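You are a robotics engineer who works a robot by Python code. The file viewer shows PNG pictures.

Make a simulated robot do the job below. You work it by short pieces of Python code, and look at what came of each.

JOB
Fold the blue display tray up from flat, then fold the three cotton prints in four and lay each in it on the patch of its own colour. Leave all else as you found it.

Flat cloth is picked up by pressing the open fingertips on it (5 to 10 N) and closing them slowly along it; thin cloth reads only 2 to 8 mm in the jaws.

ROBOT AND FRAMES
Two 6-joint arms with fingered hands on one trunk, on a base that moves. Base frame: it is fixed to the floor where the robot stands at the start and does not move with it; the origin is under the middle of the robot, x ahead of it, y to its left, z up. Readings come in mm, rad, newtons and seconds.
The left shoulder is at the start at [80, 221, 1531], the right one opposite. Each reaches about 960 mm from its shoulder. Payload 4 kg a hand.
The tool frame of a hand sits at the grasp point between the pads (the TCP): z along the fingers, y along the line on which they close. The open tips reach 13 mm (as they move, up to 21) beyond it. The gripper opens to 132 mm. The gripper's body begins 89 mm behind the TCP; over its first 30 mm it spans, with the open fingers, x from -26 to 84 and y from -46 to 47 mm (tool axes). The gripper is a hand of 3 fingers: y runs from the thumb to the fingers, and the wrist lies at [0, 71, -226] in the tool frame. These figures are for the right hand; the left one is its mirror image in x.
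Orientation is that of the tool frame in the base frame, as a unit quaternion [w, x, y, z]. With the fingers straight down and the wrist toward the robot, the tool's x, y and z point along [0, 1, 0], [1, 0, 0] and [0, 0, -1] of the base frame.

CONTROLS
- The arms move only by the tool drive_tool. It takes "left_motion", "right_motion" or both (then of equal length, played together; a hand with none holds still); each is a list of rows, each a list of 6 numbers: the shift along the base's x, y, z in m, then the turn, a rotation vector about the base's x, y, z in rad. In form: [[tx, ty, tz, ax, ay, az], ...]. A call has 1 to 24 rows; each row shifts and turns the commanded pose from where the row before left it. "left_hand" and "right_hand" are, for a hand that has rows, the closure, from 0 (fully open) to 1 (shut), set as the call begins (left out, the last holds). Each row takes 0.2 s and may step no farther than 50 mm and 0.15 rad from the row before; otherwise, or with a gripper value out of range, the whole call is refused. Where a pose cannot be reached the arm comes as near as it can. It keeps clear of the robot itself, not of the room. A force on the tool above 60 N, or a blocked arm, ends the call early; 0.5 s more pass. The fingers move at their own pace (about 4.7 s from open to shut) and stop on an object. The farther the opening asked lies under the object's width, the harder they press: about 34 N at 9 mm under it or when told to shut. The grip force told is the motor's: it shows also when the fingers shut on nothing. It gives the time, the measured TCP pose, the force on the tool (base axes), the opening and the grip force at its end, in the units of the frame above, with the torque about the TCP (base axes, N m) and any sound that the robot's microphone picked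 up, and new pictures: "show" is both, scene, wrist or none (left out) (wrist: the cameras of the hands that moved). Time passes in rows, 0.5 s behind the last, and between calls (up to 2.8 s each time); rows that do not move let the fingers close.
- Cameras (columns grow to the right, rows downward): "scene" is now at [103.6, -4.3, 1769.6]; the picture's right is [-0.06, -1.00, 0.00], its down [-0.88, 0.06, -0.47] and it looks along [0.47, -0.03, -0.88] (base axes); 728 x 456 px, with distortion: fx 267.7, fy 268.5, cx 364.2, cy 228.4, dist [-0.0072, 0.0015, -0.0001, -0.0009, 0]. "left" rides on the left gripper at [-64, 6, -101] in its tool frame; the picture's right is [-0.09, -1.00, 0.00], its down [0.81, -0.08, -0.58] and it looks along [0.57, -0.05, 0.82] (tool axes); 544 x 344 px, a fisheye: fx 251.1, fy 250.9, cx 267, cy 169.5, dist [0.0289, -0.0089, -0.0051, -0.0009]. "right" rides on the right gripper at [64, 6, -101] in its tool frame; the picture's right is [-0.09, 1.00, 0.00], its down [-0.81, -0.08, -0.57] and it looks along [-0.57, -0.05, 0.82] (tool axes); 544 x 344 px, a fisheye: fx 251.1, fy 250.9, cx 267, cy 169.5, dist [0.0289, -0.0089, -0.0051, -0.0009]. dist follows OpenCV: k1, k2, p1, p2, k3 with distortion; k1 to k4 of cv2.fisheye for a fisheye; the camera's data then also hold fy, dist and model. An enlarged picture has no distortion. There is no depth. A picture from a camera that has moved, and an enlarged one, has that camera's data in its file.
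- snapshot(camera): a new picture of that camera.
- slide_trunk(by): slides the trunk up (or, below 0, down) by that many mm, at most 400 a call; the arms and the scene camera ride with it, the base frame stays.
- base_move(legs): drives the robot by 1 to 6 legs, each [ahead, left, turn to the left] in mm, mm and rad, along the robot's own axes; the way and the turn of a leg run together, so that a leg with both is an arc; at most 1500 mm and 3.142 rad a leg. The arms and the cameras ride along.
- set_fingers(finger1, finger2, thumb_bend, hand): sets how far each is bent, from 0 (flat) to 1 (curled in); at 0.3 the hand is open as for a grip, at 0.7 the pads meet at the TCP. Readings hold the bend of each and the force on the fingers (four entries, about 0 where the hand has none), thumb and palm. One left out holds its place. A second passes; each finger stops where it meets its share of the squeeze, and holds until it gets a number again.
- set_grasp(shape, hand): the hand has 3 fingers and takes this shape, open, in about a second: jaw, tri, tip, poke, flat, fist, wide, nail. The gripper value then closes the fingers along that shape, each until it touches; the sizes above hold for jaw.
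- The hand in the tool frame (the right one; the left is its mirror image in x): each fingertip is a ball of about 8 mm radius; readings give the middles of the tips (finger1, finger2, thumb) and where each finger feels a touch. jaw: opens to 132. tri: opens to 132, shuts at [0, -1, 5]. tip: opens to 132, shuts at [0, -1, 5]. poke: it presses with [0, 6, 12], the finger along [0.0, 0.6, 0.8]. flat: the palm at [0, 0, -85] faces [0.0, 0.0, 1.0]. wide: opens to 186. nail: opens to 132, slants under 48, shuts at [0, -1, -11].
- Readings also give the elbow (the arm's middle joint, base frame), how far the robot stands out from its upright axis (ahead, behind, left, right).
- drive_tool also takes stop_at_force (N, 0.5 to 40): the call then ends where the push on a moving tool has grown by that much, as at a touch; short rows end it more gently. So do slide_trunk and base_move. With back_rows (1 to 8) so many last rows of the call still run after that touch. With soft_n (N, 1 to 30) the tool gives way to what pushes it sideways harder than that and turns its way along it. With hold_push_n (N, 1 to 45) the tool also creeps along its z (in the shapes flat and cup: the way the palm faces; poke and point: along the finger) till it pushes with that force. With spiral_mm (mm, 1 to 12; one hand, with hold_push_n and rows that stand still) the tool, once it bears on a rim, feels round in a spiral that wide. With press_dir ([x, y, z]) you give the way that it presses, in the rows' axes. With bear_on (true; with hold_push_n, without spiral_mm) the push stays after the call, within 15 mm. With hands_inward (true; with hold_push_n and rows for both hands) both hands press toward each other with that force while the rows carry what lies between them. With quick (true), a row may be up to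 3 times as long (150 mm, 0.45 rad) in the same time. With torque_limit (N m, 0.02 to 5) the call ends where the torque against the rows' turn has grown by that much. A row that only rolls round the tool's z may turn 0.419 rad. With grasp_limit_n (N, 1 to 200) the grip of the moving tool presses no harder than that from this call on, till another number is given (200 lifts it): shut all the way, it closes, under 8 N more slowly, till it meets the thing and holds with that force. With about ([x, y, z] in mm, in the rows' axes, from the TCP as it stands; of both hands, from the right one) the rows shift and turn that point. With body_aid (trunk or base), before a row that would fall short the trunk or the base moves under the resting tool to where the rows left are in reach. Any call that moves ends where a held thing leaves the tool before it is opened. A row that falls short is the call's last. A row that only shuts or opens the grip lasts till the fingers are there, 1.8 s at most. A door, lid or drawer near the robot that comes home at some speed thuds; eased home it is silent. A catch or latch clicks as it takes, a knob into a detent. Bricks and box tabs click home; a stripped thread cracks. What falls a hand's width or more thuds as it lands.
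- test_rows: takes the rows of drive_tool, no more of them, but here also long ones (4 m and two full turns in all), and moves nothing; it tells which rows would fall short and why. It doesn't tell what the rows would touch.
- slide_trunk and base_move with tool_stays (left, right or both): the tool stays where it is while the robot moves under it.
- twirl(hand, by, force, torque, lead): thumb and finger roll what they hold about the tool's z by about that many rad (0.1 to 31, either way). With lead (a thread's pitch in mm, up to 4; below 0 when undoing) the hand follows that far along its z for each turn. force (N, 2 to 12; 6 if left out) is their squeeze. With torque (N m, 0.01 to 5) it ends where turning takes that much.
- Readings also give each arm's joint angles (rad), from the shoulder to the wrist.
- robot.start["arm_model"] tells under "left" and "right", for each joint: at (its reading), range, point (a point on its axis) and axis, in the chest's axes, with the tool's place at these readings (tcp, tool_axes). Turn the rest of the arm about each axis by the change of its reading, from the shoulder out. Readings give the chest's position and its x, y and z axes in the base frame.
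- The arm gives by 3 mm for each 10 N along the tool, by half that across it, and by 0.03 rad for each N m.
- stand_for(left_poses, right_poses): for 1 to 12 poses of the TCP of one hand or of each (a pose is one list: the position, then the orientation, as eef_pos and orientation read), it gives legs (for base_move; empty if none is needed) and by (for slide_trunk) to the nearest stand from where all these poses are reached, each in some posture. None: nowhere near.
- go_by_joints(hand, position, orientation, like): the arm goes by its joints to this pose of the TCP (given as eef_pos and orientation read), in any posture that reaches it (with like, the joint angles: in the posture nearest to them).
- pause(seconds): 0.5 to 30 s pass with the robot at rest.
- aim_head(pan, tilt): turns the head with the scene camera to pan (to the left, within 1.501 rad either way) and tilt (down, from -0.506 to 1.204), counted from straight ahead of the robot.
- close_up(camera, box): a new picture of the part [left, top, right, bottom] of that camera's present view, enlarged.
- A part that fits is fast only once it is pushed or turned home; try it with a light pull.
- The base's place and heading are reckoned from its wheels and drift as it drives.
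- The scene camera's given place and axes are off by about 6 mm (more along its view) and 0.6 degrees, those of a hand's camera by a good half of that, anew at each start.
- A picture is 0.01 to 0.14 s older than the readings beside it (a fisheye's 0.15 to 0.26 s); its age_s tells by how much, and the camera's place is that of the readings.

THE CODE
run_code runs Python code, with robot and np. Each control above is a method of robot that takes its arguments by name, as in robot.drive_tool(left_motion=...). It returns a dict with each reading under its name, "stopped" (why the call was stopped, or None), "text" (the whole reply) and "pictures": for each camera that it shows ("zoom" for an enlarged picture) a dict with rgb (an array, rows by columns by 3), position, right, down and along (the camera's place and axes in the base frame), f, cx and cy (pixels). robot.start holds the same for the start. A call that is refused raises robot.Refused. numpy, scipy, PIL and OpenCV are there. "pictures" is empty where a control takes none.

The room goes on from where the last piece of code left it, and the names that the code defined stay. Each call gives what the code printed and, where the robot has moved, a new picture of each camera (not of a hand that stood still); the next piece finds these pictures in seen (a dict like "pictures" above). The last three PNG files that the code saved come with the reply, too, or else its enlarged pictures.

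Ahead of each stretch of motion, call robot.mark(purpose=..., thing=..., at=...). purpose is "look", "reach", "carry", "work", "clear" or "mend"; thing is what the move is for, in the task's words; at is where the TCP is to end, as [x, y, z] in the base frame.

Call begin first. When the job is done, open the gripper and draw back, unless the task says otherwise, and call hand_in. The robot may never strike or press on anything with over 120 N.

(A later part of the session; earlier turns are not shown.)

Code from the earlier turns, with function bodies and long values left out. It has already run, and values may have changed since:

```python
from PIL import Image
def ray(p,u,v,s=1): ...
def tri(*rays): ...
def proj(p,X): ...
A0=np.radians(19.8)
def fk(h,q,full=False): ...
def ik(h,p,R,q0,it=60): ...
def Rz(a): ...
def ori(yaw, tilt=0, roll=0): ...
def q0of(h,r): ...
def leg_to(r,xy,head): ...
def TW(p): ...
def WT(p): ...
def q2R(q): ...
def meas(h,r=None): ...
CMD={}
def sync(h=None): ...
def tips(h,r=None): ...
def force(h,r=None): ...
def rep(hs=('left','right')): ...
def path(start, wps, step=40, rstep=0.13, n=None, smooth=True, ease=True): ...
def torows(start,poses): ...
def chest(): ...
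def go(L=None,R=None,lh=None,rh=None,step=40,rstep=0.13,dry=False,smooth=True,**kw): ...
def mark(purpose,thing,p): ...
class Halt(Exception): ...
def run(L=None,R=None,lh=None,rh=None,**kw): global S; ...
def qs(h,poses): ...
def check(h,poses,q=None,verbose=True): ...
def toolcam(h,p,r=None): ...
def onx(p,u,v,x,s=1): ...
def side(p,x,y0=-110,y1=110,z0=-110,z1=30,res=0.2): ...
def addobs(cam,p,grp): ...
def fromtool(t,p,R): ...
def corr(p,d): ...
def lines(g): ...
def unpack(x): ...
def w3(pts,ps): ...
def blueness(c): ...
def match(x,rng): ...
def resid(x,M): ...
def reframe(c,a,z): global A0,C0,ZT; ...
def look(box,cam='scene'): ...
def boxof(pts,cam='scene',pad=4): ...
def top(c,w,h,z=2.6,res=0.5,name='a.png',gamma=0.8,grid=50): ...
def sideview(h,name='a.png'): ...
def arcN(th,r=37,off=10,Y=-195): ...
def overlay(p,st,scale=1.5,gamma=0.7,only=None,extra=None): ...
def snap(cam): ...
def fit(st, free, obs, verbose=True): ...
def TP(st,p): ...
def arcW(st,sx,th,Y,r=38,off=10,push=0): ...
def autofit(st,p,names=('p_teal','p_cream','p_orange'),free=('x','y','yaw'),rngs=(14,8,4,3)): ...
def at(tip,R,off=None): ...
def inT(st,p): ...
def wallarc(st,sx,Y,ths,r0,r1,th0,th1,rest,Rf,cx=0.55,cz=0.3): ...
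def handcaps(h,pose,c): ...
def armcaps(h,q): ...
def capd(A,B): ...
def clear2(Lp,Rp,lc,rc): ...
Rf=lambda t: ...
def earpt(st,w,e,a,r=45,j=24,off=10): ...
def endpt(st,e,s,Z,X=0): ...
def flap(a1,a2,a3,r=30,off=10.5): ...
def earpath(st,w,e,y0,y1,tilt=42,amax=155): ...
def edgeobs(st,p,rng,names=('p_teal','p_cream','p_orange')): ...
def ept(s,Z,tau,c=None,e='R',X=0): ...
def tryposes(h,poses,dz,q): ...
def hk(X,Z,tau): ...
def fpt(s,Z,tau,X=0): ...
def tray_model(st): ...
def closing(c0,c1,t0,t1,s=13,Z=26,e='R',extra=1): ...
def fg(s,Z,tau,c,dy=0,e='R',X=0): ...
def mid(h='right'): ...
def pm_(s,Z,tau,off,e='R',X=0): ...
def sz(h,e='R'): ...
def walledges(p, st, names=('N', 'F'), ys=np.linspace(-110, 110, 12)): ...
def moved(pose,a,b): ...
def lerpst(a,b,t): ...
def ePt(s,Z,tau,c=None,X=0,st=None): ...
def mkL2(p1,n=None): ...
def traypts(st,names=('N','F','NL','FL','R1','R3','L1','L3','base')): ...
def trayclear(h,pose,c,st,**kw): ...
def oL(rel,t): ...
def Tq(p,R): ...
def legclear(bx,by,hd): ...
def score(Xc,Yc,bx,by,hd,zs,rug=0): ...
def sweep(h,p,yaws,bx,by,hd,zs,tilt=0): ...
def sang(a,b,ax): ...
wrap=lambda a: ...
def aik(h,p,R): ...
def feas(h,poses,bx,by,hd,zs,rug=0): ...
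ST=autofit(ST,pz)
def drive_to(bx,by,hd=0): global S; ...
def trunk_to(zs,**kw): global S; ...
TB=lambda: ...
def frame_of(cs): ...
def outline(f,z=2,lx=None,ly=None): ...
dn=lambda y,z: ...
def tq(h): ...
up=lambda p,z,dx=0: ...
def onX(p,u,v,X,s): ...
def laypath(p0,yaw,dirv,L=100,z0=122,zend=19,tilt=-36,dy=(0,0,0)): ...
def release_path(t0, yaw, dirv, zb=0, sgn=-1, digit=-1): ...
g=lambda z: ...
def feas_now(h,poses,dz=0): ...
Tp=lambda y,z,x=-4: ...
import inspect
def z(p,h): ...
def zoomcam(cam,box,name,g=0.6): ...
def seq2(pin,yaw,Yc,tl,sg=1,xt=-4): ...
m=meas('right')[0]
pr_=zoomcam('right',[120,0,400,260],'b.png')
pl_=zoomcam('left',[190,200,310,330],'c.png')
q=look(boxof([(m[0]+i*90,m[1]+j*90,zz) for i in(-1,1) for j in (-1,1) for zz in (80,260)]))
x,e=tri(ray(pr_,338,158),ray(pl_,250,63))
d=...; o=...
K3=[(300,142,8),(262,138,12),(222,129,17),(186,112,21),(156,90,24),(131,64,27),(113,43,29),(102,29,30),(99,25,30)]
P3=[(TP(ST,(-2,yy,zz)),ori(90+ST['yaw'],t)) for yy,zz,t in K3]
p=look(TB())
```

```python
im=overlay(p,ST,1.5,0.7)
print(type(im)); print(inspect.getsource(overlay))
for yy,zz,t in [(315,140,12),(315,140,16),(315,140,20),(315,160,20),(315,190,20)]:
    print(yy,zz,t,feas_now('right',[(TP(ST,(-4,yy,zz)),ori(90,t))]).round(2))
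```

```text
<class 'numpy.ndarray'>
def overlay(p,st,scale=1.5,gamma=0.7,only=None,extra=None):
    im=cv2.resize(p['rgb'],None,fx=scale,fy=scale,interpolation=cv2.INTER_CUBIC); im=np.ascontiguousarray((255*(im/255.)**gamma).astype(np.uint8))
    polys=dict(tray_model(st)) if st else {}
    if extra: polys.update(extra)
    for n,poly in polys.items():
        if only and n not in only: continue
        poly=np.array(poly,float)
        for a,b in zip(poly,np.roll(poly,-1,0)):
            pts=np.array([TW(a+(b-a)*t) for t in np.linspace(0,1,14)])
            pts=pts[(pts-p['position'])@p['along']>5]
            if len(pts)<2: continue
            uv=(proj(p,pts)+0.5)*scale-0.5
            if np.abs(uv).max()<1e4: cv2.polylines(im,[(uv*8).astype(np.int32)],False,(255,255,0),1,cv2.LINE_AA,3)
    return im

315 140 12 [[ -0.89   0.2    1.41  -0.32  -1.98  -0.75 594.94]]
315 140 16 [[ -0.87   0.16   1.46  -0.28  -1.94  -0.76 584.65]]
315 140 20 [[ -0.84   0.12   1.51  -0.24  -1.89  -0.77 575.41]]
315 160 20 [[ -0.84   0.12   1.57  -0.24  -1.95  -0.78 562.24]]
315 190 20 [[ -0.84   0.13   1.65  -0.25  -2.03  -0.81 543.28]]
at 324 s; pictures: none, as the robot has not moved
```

```python
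Image.fromarray(im).save('a.png')
y0=90+ST['yaw']
W1=[(np.array([120,275,185.]),ori(y0+1,8)),(np.array([10,316,152.]),ori(y0,15)),(TP(ST,(-4,312,141)),ori(y0,17))]
K3=[(265,137,17),(222,128,19),(186,111,22),(156,89,24),(131,64,27),(113,43,29),(102,29,30),(99,25,30)]
P3=[(TP(ST,(-4,yy,zz)),ori(y0,t)) for yy,zz,t in K3]
pr1=path(CMD['right'],W1,32,0.1)
pr2=path(pr1[-1],P3,22,0.1)
pl=path(CMD['left'],[(np.array([125,520,274.]),ori(205))],n=len(pr1))
print(len(pr1),len(pr2)); print(feas_now('right',pr1+pr2).round(2)); print(clear2(pl,pr1+pr2,.8,1)); print(feas_now('left',pl[-1:]).round(2))
```

```text
11 13
[[ -0.48   0.72   0.78  -0.61  -1.79  -1.17 691.82]
 [ -0.52   0.66   0.87  -0.57  -1.82  -1.14 682.87]
 [ -0.56   0.61   0.94  -0.54  -1.85  -1.11 673.43]
 [ -0.6    0.55   1.02  -0.5   -1.88  -1.07 663.44]
 [ -0.64   0.5    1.09  -0.47  -1.89  -1.03 652.73]
 [ -0.68   0.44   1.16  -0.43  -1.91  -0.99 642.34]
 [ -0.72   0.39   1.22  -0.39  -1.91  -0.93 631.98]
 [ -0.76   0.32   1.29  -0.35  -1.91  -0.88 619.73]
 [ -0.8    0.25   1.37  -0.31  -1.92  -0.84 604.37]
 [ -0.84   0.18   1.45  -0.29  -1.93  -0.79 588.43]
 [ -0.86   0.14   1.49  -0.27  -1.93  -0.77 579.87]
 [ -0.84   0.12   1.51  -0.28  -1.93  -0.79 574.2 ]
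 [ -0.81   0.08   1.56  -0.29  -1.92  -0.83 564.  ]
 [ -0.77   0.04   1.6   -0.3   -1.91  -0.86 554.47]
 [ -0.72  -0.01   1.64  -0.3   -1.88  -0.9  545.38]
 [ -0.67  -0.05   1.67  -0.29  -1.84  -0.95 538.63]
 [ -0.61  -0.09   1.68  -0.28  -1.78  -0.99 535.05]
 [ -0.55  -0.12   1.68  -0.26  -1.72  -1.04 535.01]
 [ -0.5   -0.14   1.67  -0.25  -1.66  -1.08 538.58]
 [ -0.43  -0.16   1.64  -0.24  -1.59  -1.13 544.64]
 [ -0.37  -0.18   1.6   -0.21  -1.52  -1.18 553.34]
 [ -0.31  -0.18   1.56  -0.19  -1.44  -1.24 564.06]
 [ -0.24  -0.18   1.5   -0.18  -1.37  -1.29 576.47]
 [ -0.22  -0.17   1.47  -0.17  -1.34  -1.31 583.1 ]]
(43.8, 'wrist/wrist')
[[  0.16   0.09   1.91  -0.18  -1.33  -2.88 476.73]]
at 324 s; pictures: a.png
```

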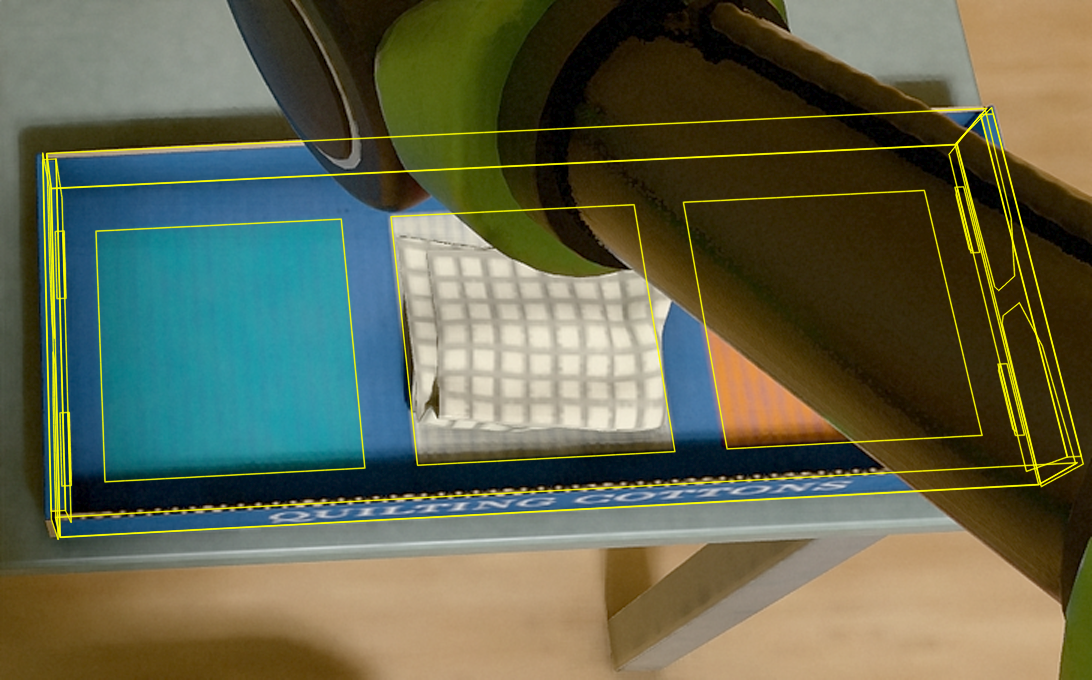

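```python
mark('carry','teal print',P3[-1][0])
k=7
run(pl,pr1+pr2[:k],0.735,None); rep()
p=zoomcam('right',[100,0,480,300],'b.png')
q=look(boxof([TP(ST,(i*110,yy,zz)) for i in(-1,1) for yy in (60,300) for zz in (0,130)])); Image.fromarray((255*(q['rgb']/255.)**0.7).astype(np.uint8)).save('a.png')
zoomcam('left',[0,60,330,344],'c.png');
```

```text
t 329.1 stopped: None
  left p [124.6 519.4 275.8] cmd-p [ 0.4  0.6 -1.8] drot [0.0, -0.0, -0.002] F [-0.4 -0.2  0. ] open 34.1 grip 0.1 ff [0.0, 0.0, 0.0, 0.1, 0.0, 0.0] q [ 0.16  0.09  1.93 -0.18 -1.34 -2.88]
  right p [-48.6 181.7 109.5] cmd-p [ 1.  -0.4 -1.9] drot [0.004, 0.002, -0.003] F [-0.8  0.6 -0.1] open 4.6 grip 20.2 ff [0.0, 0.0, 0.1, 0.0, 0.0, 0.1] q [-0.56 -0.13  1.7  -0.27 -1.73 -1.03]
at 329 s; pictures: scene, right, left, b.png, a.png, c.png
```

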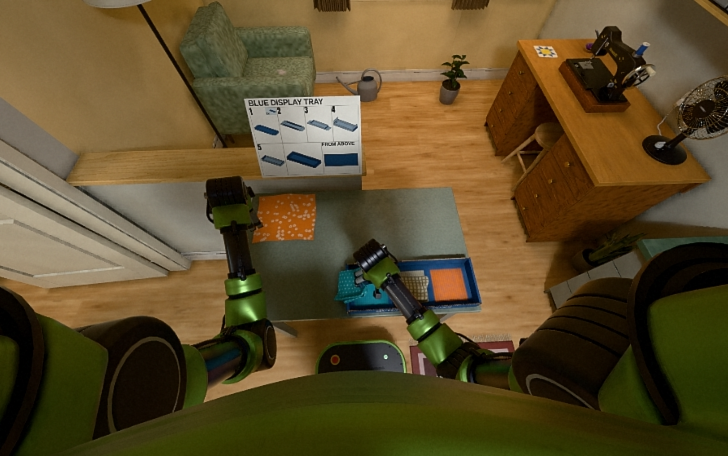

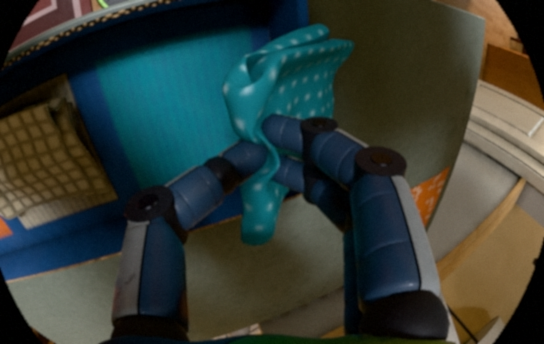

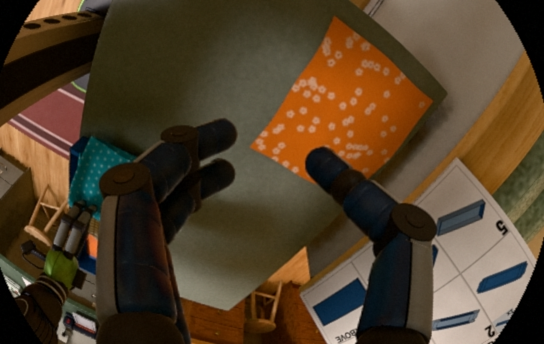

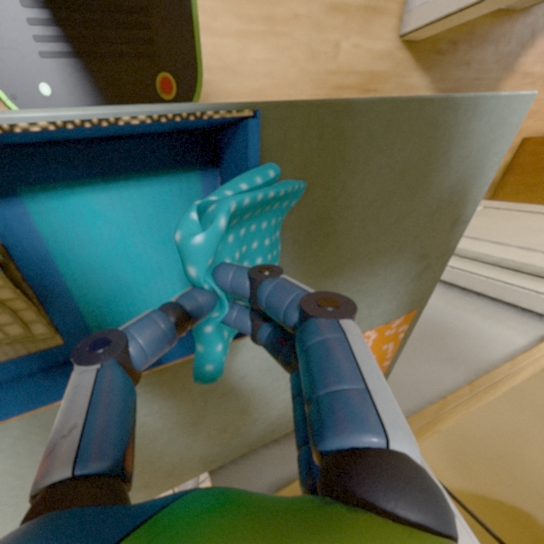

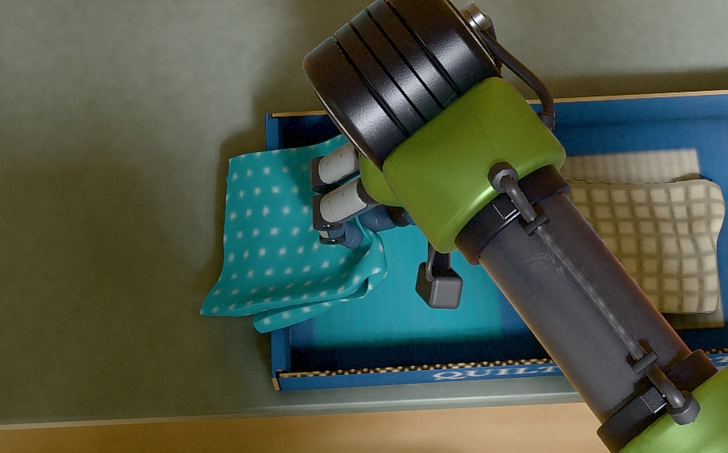

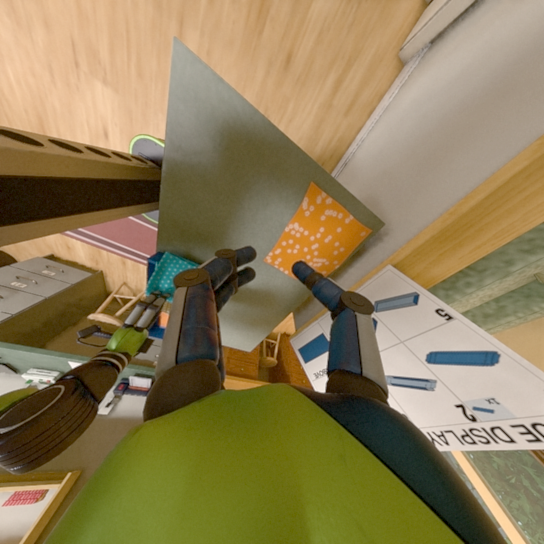

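```python
run(None,pr2[k:]); rep(('right',)); print(tips('right'))
p=zoomcam('right',[100,0,480,300],'b.png')
q=look(boxof([TP(ST,(i*110,yy,zz)) for i in(-1,1) for yy in (40,260) for zz in (0,60)])); Image.fromarray((255*(q['rgb']/255.)**0.7).astype(np.uint8)).save('a.png')
```

```text
t 330.8 stopped: None
  right p [-48.2  99.9  27. ] cmd-p [ 0.8  0.1 -2. ] drot [0.001, -0.0, -0.008] F [-0.8  0.3  0.4] open 4.6 grip 19.9 ff [0.0, 0.0, 0.1, 0.0, 0.1, 0.0] q [-0.22 -0.18  1.49 -0.18 -1.35 -1.31]
[[-60.04 106.96  26.89]
 [-36.26 108.33  26.37]
 [-47.89  93.03  20.86]]
at 331 s; pictures: scene, right, b.png, a.png
```

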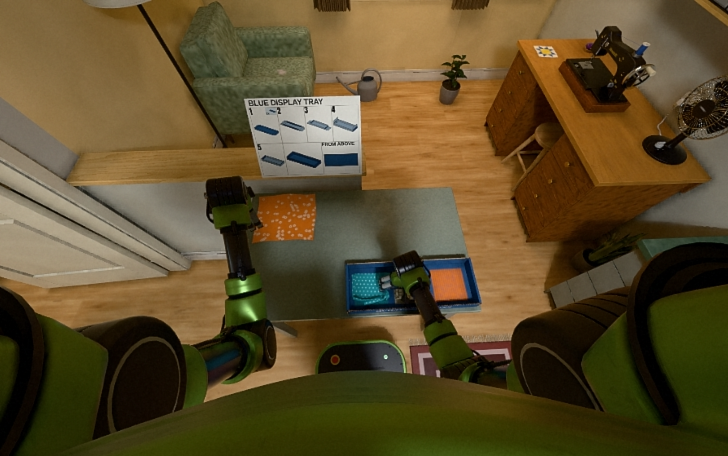

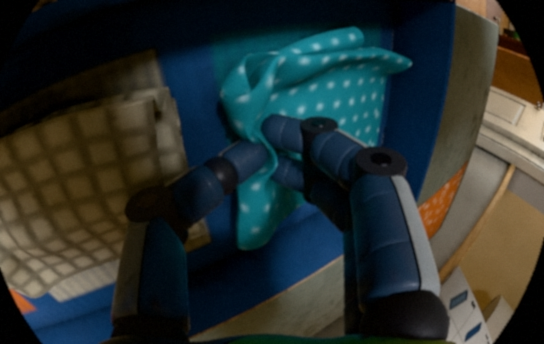

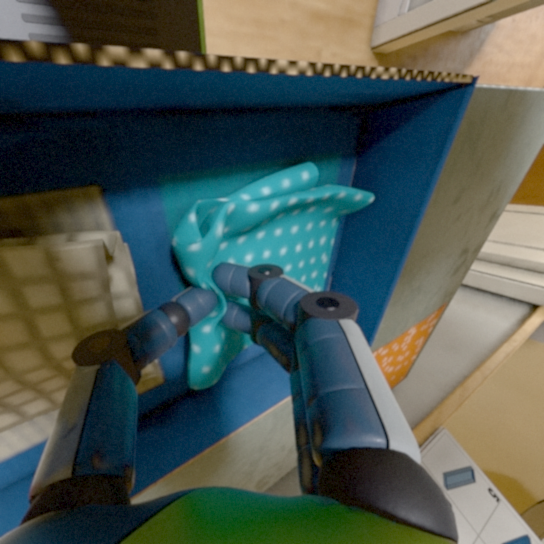

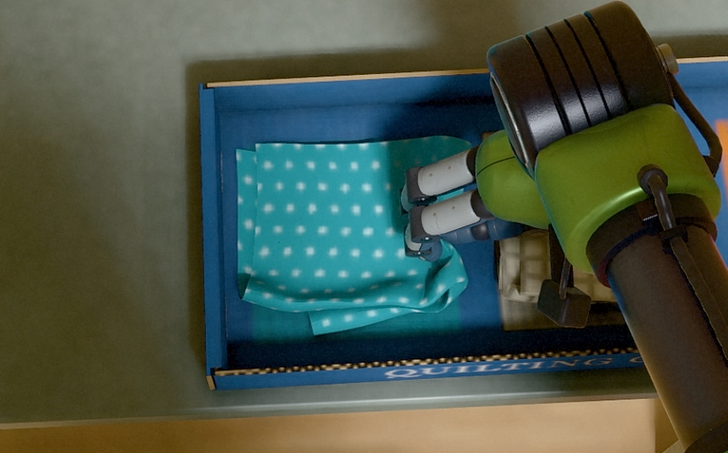

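```python
c=CMD['right'][0].copy()
K=[(0,1,30),(1,4,28),(5,7,23),(12,10,16),(21,14,10),(31,24,8),(42,46,8),(54,76,8),(66,110,8),(76,140,8)]
RP=[(c+[0,-d,zz],ori(y0,t)) for d,zz,t in K]
for (pp,R) in RP[:7]:
    print((pp+R@np.array([0,-(74.5-66*.8),4])).round(0),(pp+R@np.array([0,(74.5-66*.8),5])).round(0))
print(feas_now('right',RP).round(2)[-3:])
mark('clear','teal print',RP[-1][0])
run(None,RP,None,0.8); rep(('right',))
p=zoomcam('right',[160,30,480,300],'b.png')
q=top((-43,110),300,220,z=8,res=0.35,name='a.png')
```

```text
[-47.  83.  12.] [-47. 121.  33.]
[-47.  82.  15.] [-47. 120.  35.]
[-47.  77.  20.] [-47. 117.  36.]
[-47.  68.  25.] [-47. 110.  36.]
[-47.  58.  31.] [-47. 101.  38.]
[-47.  48.  42.] [-47.  91.  47.]
[-47.  37.  64.] [-47.  80.  69.]
[[ -0.34  -0.2    1.73  -0.53  -1.71  -1.26 522.87]
 [ -0.3   -0.22   1.85  -0.54  -1.78  -1.35 493.26]
 [ -0.27  -0.23   1.94  -0.56  -1.83  -1.42 467.97]]
t 333.4 stopped: None
  right p [-48.   23.5 166.7] cmd-p [ 0.6  0.5 -1.7] drot [-0.001, 0.002, -0.006] F [ 0.2  0.2 -0.2] open 27.8 grip 0.0 ff [0.0, 0.1, 0.1, 0.0, 0.0, 0.1] q [-0.27 -0.24  1.96 -0.56 -1.83 -1.42]
at 333 s; pictures: scene, right, b.png, a.png
```

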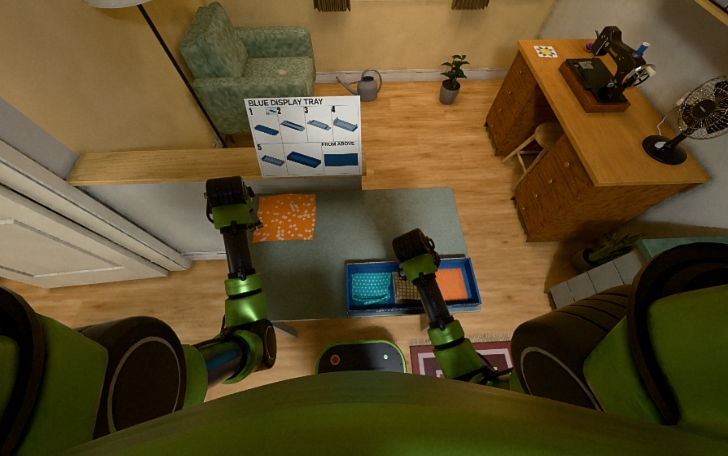

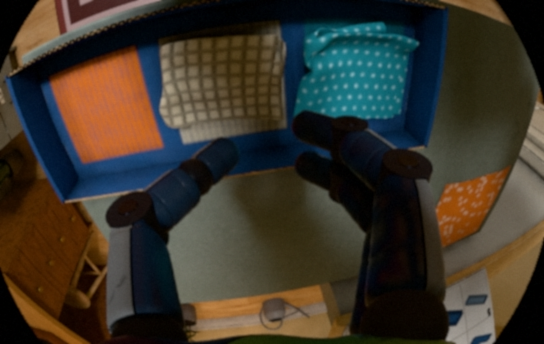

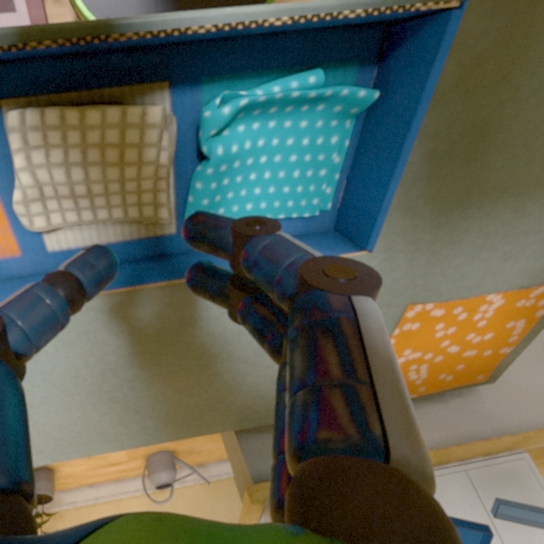

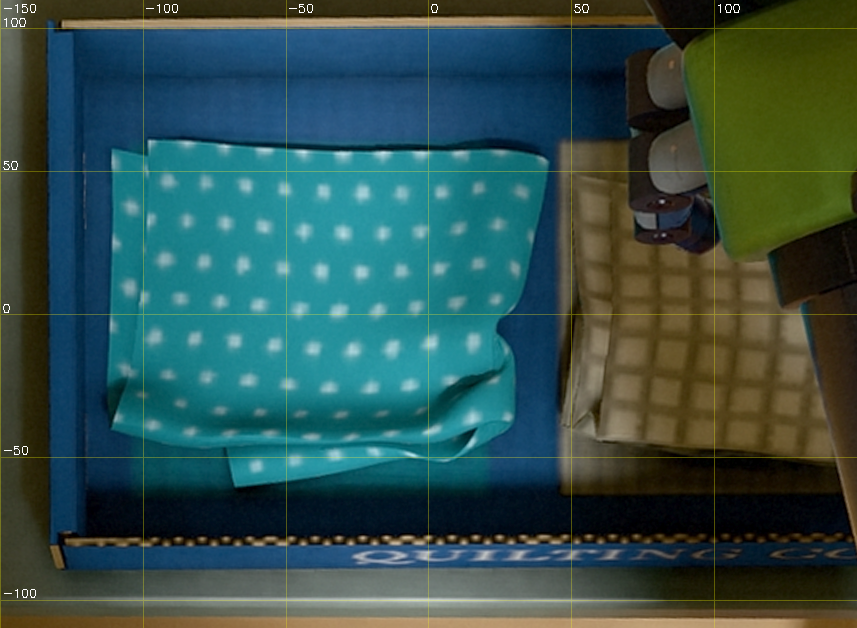

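```python
q=look(boxof([TP(ST,(i*75,yy,zz)) for i in(-1,1) for yy in (60,235) for zz in (0,30)])); 
def enh(im,g=0.8):
    im=im.astype(float); lo,hi=np.percentile(im,0.5),np.percentile(im,99.7); return (255*np.clip((im-lo)/(hi-lo),0,1)**g).astype(np.uint8)
Image.fromarray(enh(q['rgb'])).resize((1456,912),Image.LANCZOS).save('a.png')
r=robot.close_up(camera='right',box=[285,10,430,135])['pictures']['zoom']; Image.fromarray(enh(r['rgb'])).resize((900,900),Image.LANCZOS).save('b.png')
l=snap('left'); Image.fromarray(enh(l['rgb'])).resize((1088,688),Image.LANCZOS).save('c.png')
print(WT(r['position']),WT(q['position']),WT(l['position']))
```

```text
[-112.55   14.75  267.6 ] [-320.75  194.95 1007.21] [ 87.87 575.35 377.18]
at 333 s; pictures: a.png, b.png, c.png
```

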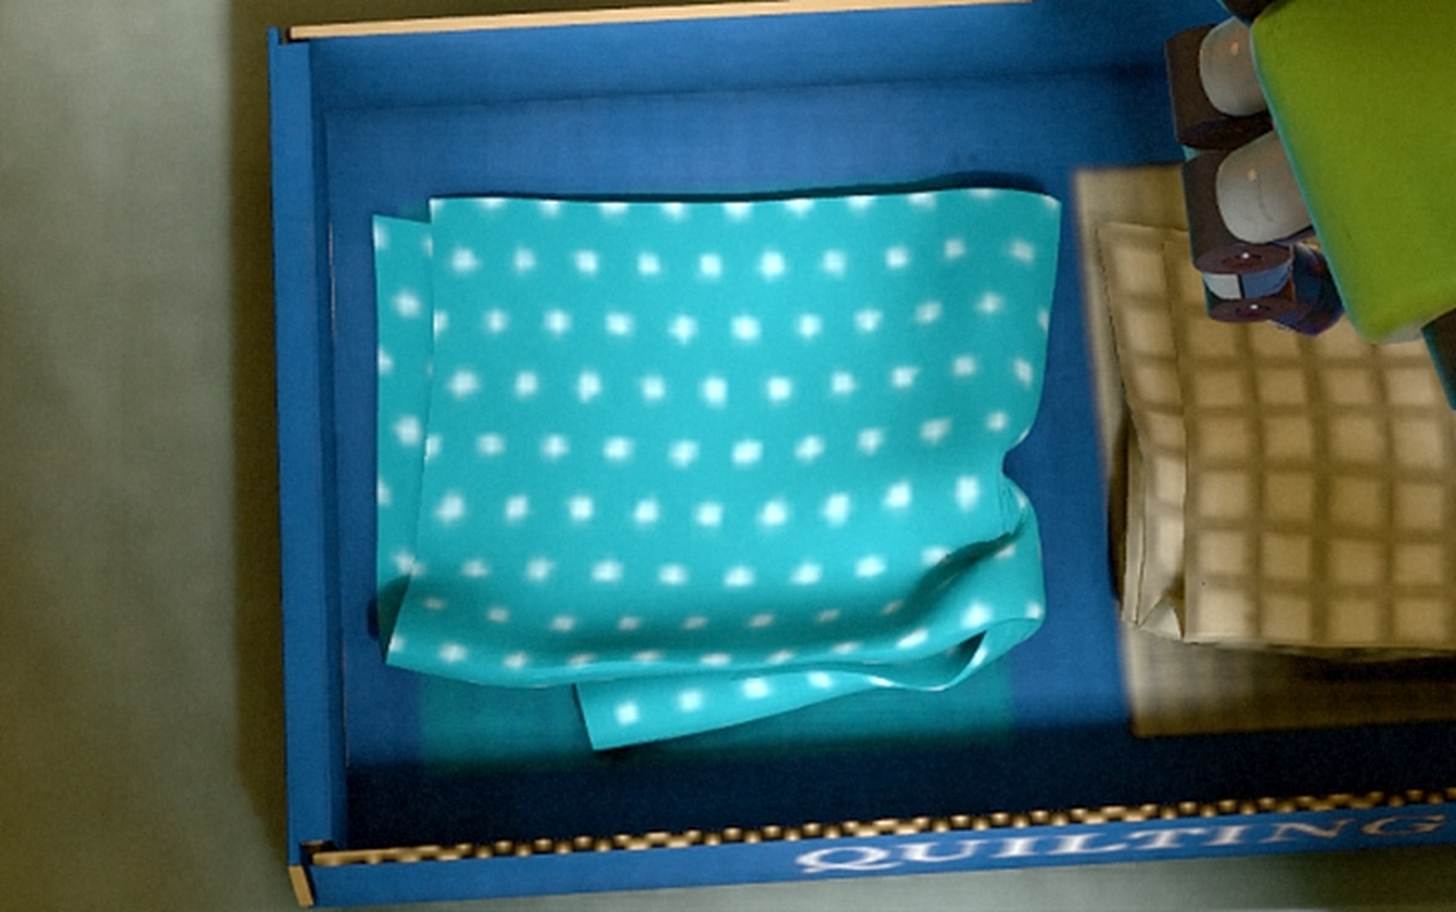

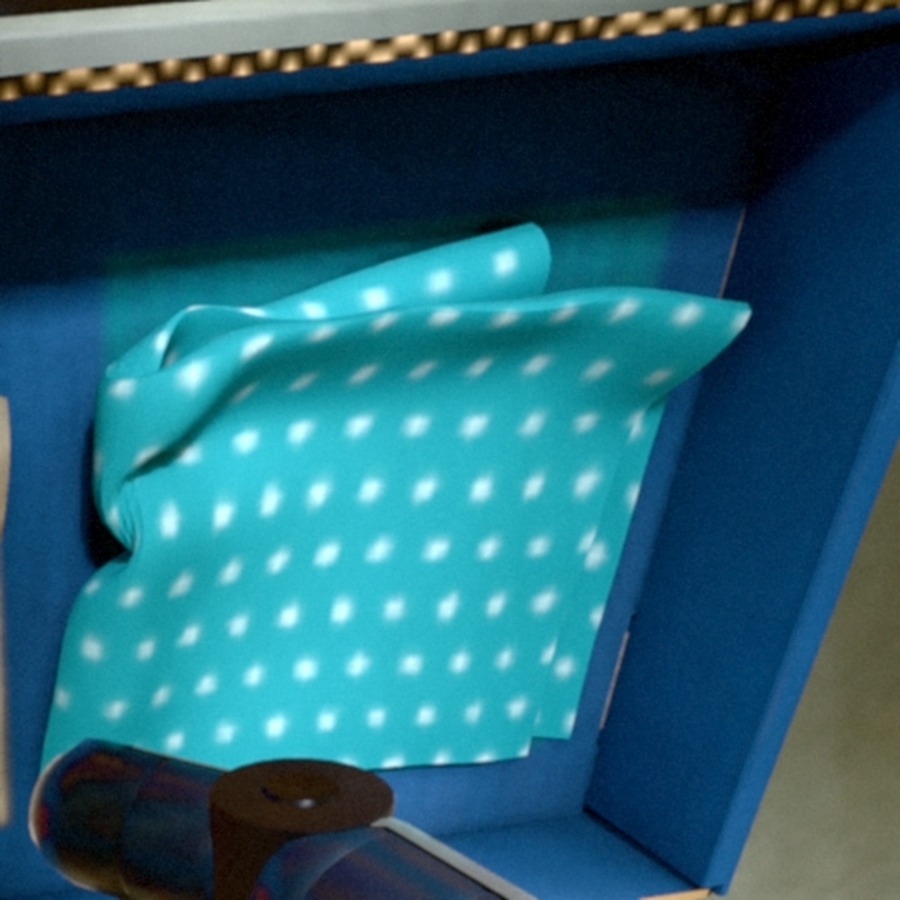

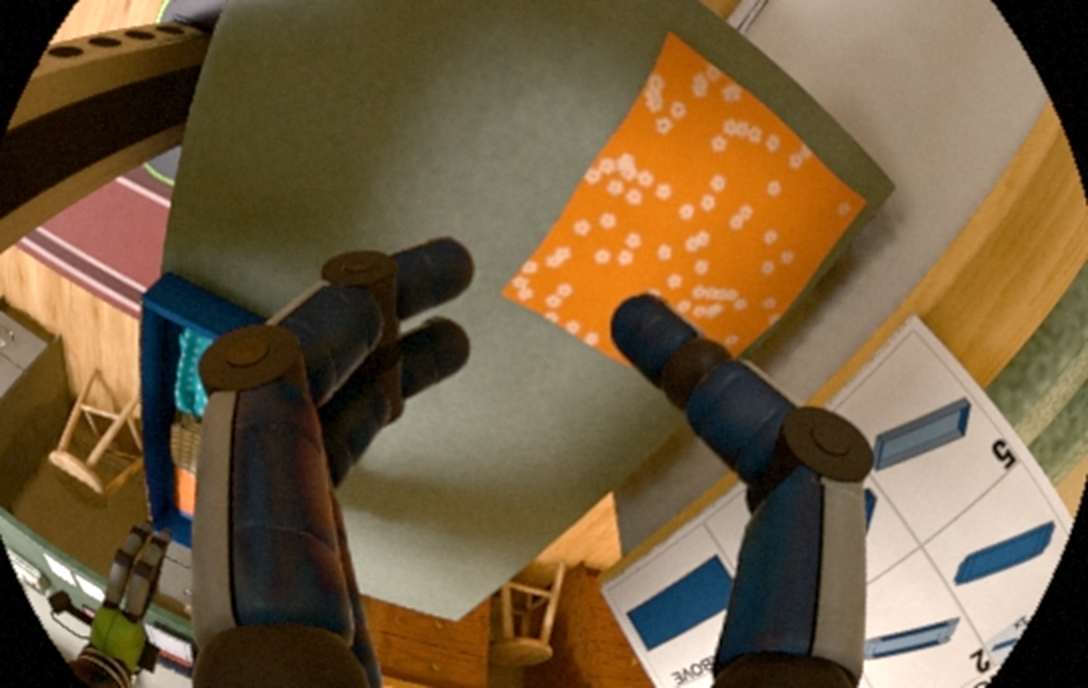

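```python
def T2(a,b,p1=None,p2=None):
    p1=p1 or q; p2=p2 or r
    x,e=tri(ray(p1,(a[0]+.5)/2-.5,(a[1]+.5)/2-.5),ray(p2,(b[0]+.5)*544/900-.5,(b[1]+.5)*544/900-.5)); return inT(ST,WT(x)).round(1),e
for nm,a,b in [('top near corner',(387,664),(750,308)),('bottom near corner',(595,750),(535,224)),('outer far',(431,198),(528,755)),('inner far',(373,215),(570,738)),
               ('dot mid',(708,514),(358,427)),('dot',(452,508),(586,422)),('dot',(967,490),(169,520)),('dot edge',(714,660),(383,319)),('dot edge2',(976,614),(191,377)),('dot far',(1020,250),(116,709)),('dent',(1003,470),(132,558)),('bottom dot',(626,712),(505,262)),('bottom dot',(818,680),(313,310))]:
    print(nm,T2(a,b))
```

```text
top near corner (array([[-43.2, 219.7,  24.1]]), [1.5, 1.5])
bottom near corner (array([[-60.7, 177.1,  10.3]]), [0.9, 0.9])
outer far (array([[ 61.3, 206.8,   7.8]]), [0.2, 0.2])
inner far (array([[ 59. , 219.8,   5.4]]), [0.0, 0.0])
dot mid (array([[-18.5, 148.7,   5.7]]), [6.5, 6.5])
dot (array([[-14.1, 204.1,   5.9]]), [6.2, 6.2])
dot (array([[-15.6,  95.7,  28.7]]), [0.1, 0.1])
dot edge (array([[-44.3, 150.1,   5.1]]), [1.3, 1.3])
dot edge2 (array([[-42.7,  96.9,  34.3]]), [0.5, 0.5])
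dot far (array([[26.9, 81.7, 38. ]]), [6.1, 6.1])
dent (array([[-10.3,  87.7,  28.8]]), [1.4, 1.4])
bottom dot (array([[-54.4, 170.1,  13.7]]), [0.5, 0.5])
bottom dot (array([[-49.9, 129.4,  14.1]]), [0.5, 0.5])
at 333 s; pictures: none, as the robot has not moved
```

```python
def thumb_off(c): return np.array([0,-(74.5-66*c),4.0])
def tpose(xt,yt,zt,tilt,c,yw=None): return at(TP(ST,(xt,yt,zt)),ori(y0 if yw is None else yw,tilt),thumb_off(c))
for (yt,zt,t,c) in [(72.5,12.5,8,.3),(95,12.5,12,.45),(120,12.5,16,.62)]:
    ps=tpose(-3,yt,zt,t,c)
    print(yt,trayclear('right',ps,c,ST),feas_now('right',[ps]).round(2))
    for n,a,b,rr in handcaps('right',ps,c):
        if n[0] in 'tf': print('  ',n,inT(ST,a).round(0),inT(ST,b).round(0),rr)
```

```text
72.5 (41.7, 'f1/L3') [[ -0.56  -0.05   1.35  -0.46  -1.62  -0.96 607.  ]]
   f0 [[-15. 140. 119.]] [[-15. 177.  78.]] 11
   f1 [[-15. 177.  78.]] [[-15. 178.  50.]] 9.5
   f2 [[-15. 178.  50.]] [[-15. 181.  27.]] 8
   f0 [[  9. 140. 119.]] [[  9. 177.  78.]] 11
   f1 [[  9. 177.  78.]] [[  9. 178.  50.]] 9.5
   f2 [[  9. 178.  50.]] [[  9. 181.  27.]] 8
   t0 [[ -3.  87. 111.]] [[-3. 62. 62.]] 11
   t1 [[-3. 62. 62.]] [[-3. 69. 34.]] 9.5
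   t2 [[-3. 69. 34.]] [[-3. 73. 12.]] 8
95 (38.6, 'f1/L3') [[ -0.55  -0.06   1.38  -0.41  -1.59  -0.97 602.54]]
   f0 [[-15. 145. 121.]] [[-15. 184.  82.]] 11
   f1 [[-15. 184.  82.]] [[-15. 181.  52.]] 9.5
   f2 [[-15. 181.  52.]] [[-15. 183.  31.]] 8
   f0 [[  9. 145. 121.]] [[  9. 184.  82.]] 11
   f1 [[  9. 184.  82.]] [[  9. 181.  52.]] 9.5
   f2 [[  9. 181.  52.]] [[  9. 183.  31.]] 8
   t0 [[ -3.  92. 110.]] [[-3. 73. 58.]] 11
   t1 [[-3. 73. 58.]] [[-3. 88. 32.]] 9.5
   t2 [[-3. 88. 32.]] [[-3. 95. 12.]] 8
120 (34.6, 'f1/L3') [[ -0.54  -0.07   1.38  -0.35  -1.55  -0.98 600.87]]
   f0 [[-15. 152. 121.]] [[-15. 190.  81.]] 11
   f1 [[-15. 190.  81.]] [[-15. 185.  52.]] 9.5
   f2 [[-15. 185.  52.]] [[-15. 185.  31.]] 8
   f0 [[  9. 152. 121.]] [[  9. 190.  81.]] 11
   f1 [[  9. 190.  81.]] [[  9. 185.  52.]] 9.5
   f2 [[  9. 185.  52.]] [[  9. 185.  31.]] 8
   t0 [[ -3. 100. 107.]] [[-3. 89. 52.]] 11
   t1 [[-3. 89. 52.]] [[ -3. 108.  30.]] 9.5
   t2 [[ -3. 108.  30.]] [[ -3. 120.  12.]] 8
at 333 s; pictures: none, as the robot has not moved
```

```python
hov=tpose(-3,72.5,42,8,.3)
pr=path(CMD['right'],[(hov[0]+[0,-22,55],hov[1]),hov],18,0.1)
print(len(pr),feas_now('right',pr)[:,4].round(2))
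mark('mend','teal print',tpose(-3,120,12.5,16,.62)[0])
run(None,pr,None,0.3); rep(('right',)); print(inT(ST,tips('right')).round(1))
r=robot.close_up(camera='right',box=[60,20,480,300])['pictures']['zoom']; Image.fromarray(enh(r['rgb'],0.6)).resize((900,900),Image.LANCZOS).save('b.png')
q=look(boxof([TP(ST,(i*75,yy,zz)) for i in(-1,1) for yy in (30,235) for zz in (0,30)])); Image.fromarray(enh(q['rgb'])).save('a.png')
```

```text
10 [-1.84 -1.85 -1.86 -1.85 -1.84 -1.82 -1.8  -1.77 -1.72 -1.7 ]
t 336.0 stopped: None
  right p [-46.9 127.1  55.6] cmd-p [ 0.5 -0.  -2. ] drot [0.001, 0.002, -0.006] F [-0.   0.2 -0.3] open 91.9 grip 0.0 ff [0.0, 0.0, 0.0, 0.0, 0.0, 0.1] q [-0.57 -0.09  1.5  -0.47 -1.71 -1.  ]
[[-15.8 180.9  58.6]
 [  7.7 180.3  58.2]
 [ -3.5  73.4  44.4]]
at 336 s; pictures: scene, right, b.png, a.png
```

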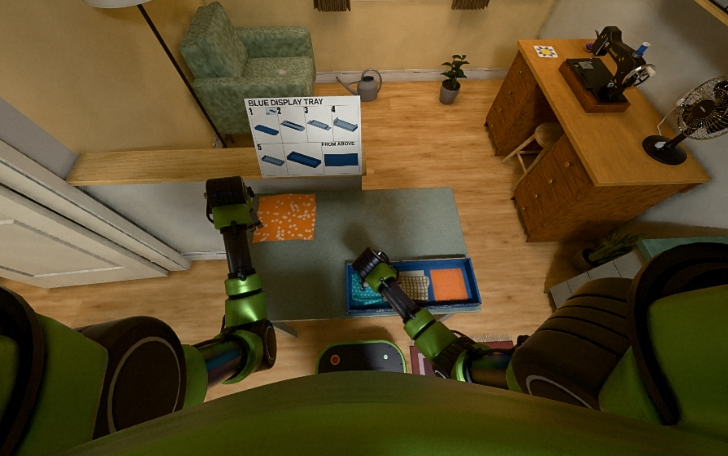

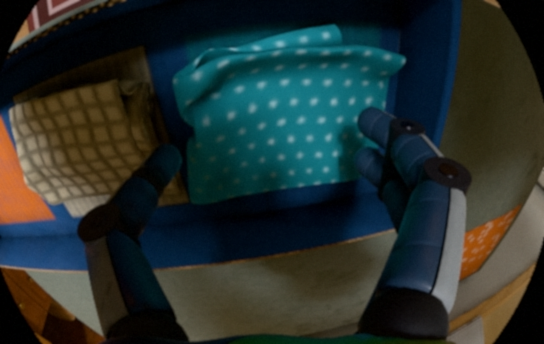

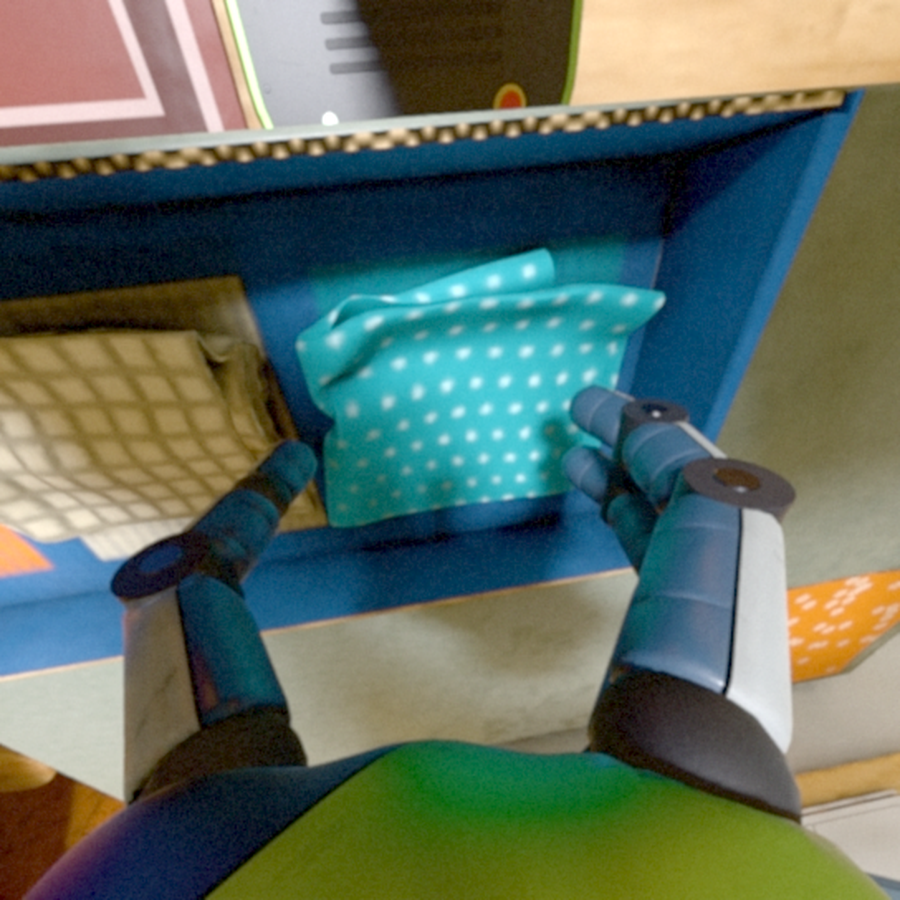

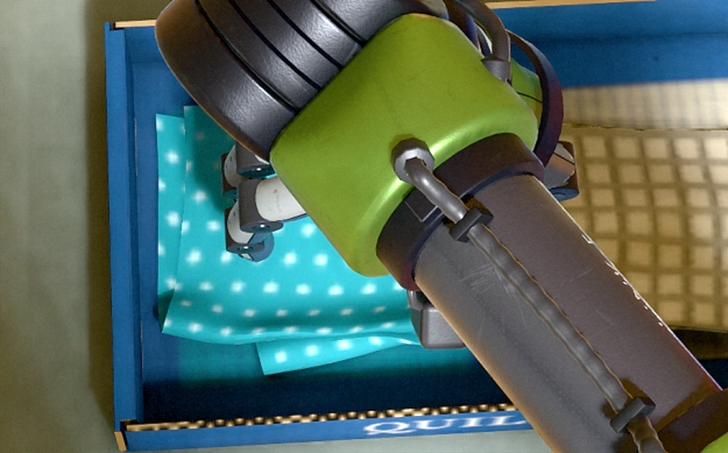

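```python
dn=[tpose(-3,72,zz,8,.3) for zz in (32,22,14,11.5)]
run(None,dn); print(inT(ST,tips('right')).round(1),force('right'))
N=8; ps=[]
for i in range(1,N+1):
    s=i/N; c=min(0.3+i*0.0425,0.55)
    ps.append(tpose(-3,72+42*s,11.5,8+7*s,c))
run(None,ps,None,0.55); rep(('right',)); print(inT(ST,tips('right')).round(1))
r=robot.close_up(camera='right',box=[60,20,480,300])['pictures']['zoom']; Image.fromarray(enh(r['rgb'],0.6)).resize((900,900),Image.LANCZOS).save('b.png')
q=look(boxof([TP(ST,(i*75,yy,zz)) for i in(-1,1) for yy in (30,235) for zz in (0,30)])); Image.fromarray(enh(q['rgb'])).save('a.png')
```

```text
[[-16.1 180.3  28.5]
 [  7.4 179.8  28.1]
 [ -3.8  72.8  14.1]] [-0.15  0.16  0.  ]
t 339.3 stopped: None
  right p [-46.8 150.3  28. ] cmd-p [ 0.3  0.6 -2.7] drot [0.003, -0.001, -0.004] F [-0.  -0.9  2.7] open 59.8 grip 0.0 ff [0.0, 0.1, 0.0, 0.0, 2.6, 0.1] q [-0.56 -0.08  1.41 -0.37 -1.57 -0.97]
[[-15.3 186.9  33.1]
 [  8.3 187.   32.7]
 [ -3.5 112.4  13.9]]
at 339 s; pictures: scene, right, b.png, a.png
```

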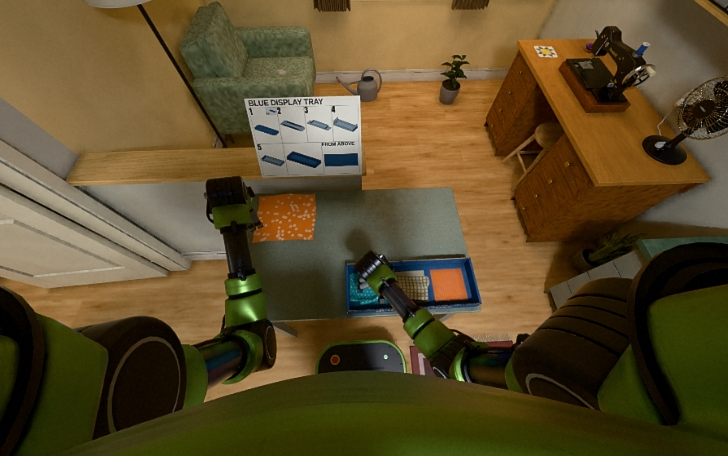

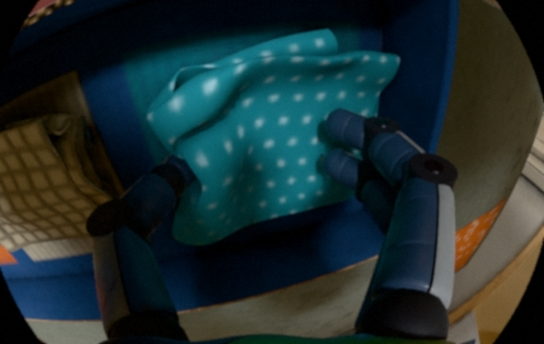

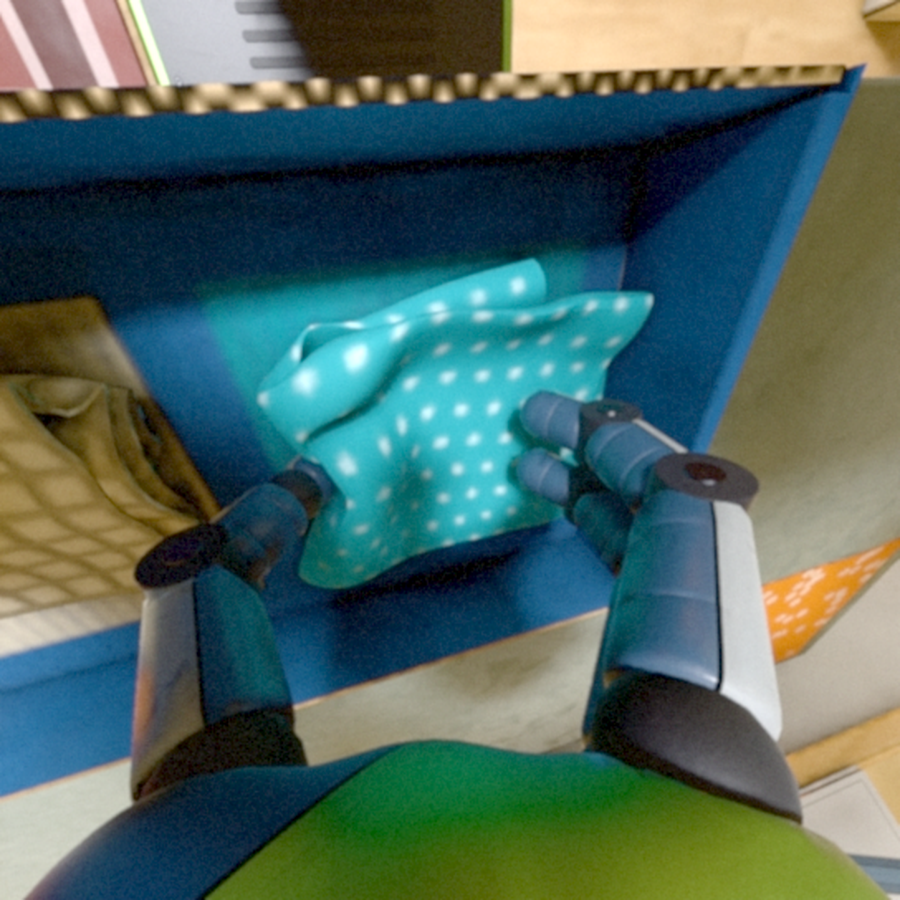

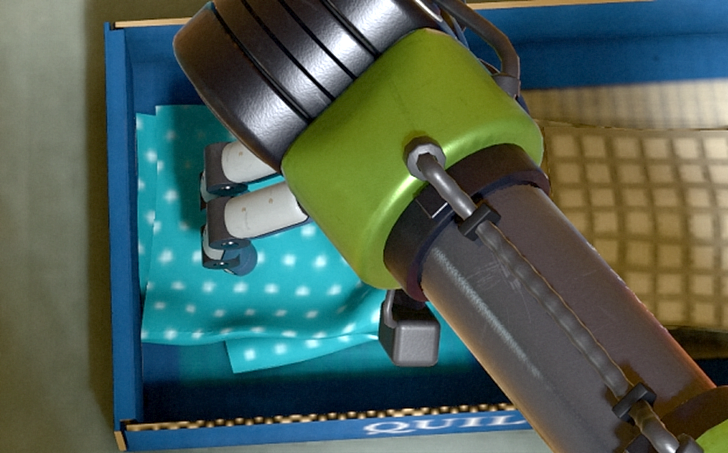

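```python
N=5; ps=[]
for i in range(1,N+1):
    s=i/N; c=min(0.55+i*0.0425,0.64)
    ps.append(tpose(-3,114+22*s,12,15+3*s,c))
print(trayclear('right',ps[-1],.64,ST))
run(None,ps,None,0.64); rep(('right',)); print(inT(ST,tips('right')).round(1))
r=robot.close_up(camera='right',box=[60,20,480,300])['pictures']['zoom']; Image.fromarray(enh(r['rgb'],0.6)).resize((900,900),Image.LANCZOS).save('b.png')
q=look(boxof([TP(ST,(i*75,yy,zz)) for i in(-1,1) for yy in (30,235) for zz in (0,30)])); Image.fromarray(enh(q['rgb'])).save('a.png')
```

```text
(22.5, 'f1/L3')
t 340.8 stopped: None
  right p [-47.4 166.5  27.9] cmd-p [ 0.9 -0.1 -2.1] drot [0.001, -0.001, -0.005] F [-0.  -0.9  1.3] open 47.8 grip 0.1 ff [0.0, 0.0, 0.0, 0.0, 1.0, 0.0] q [-0.57 -0.07  1.4  -0.33 -1.54 -0.96]
[[-16.  195.9  32.6]
 [  8.4 196.5  32.6]
 [ -4.1 135.   13.9]]
at 341 s; pictures: scene, right, b.png, a.png
```

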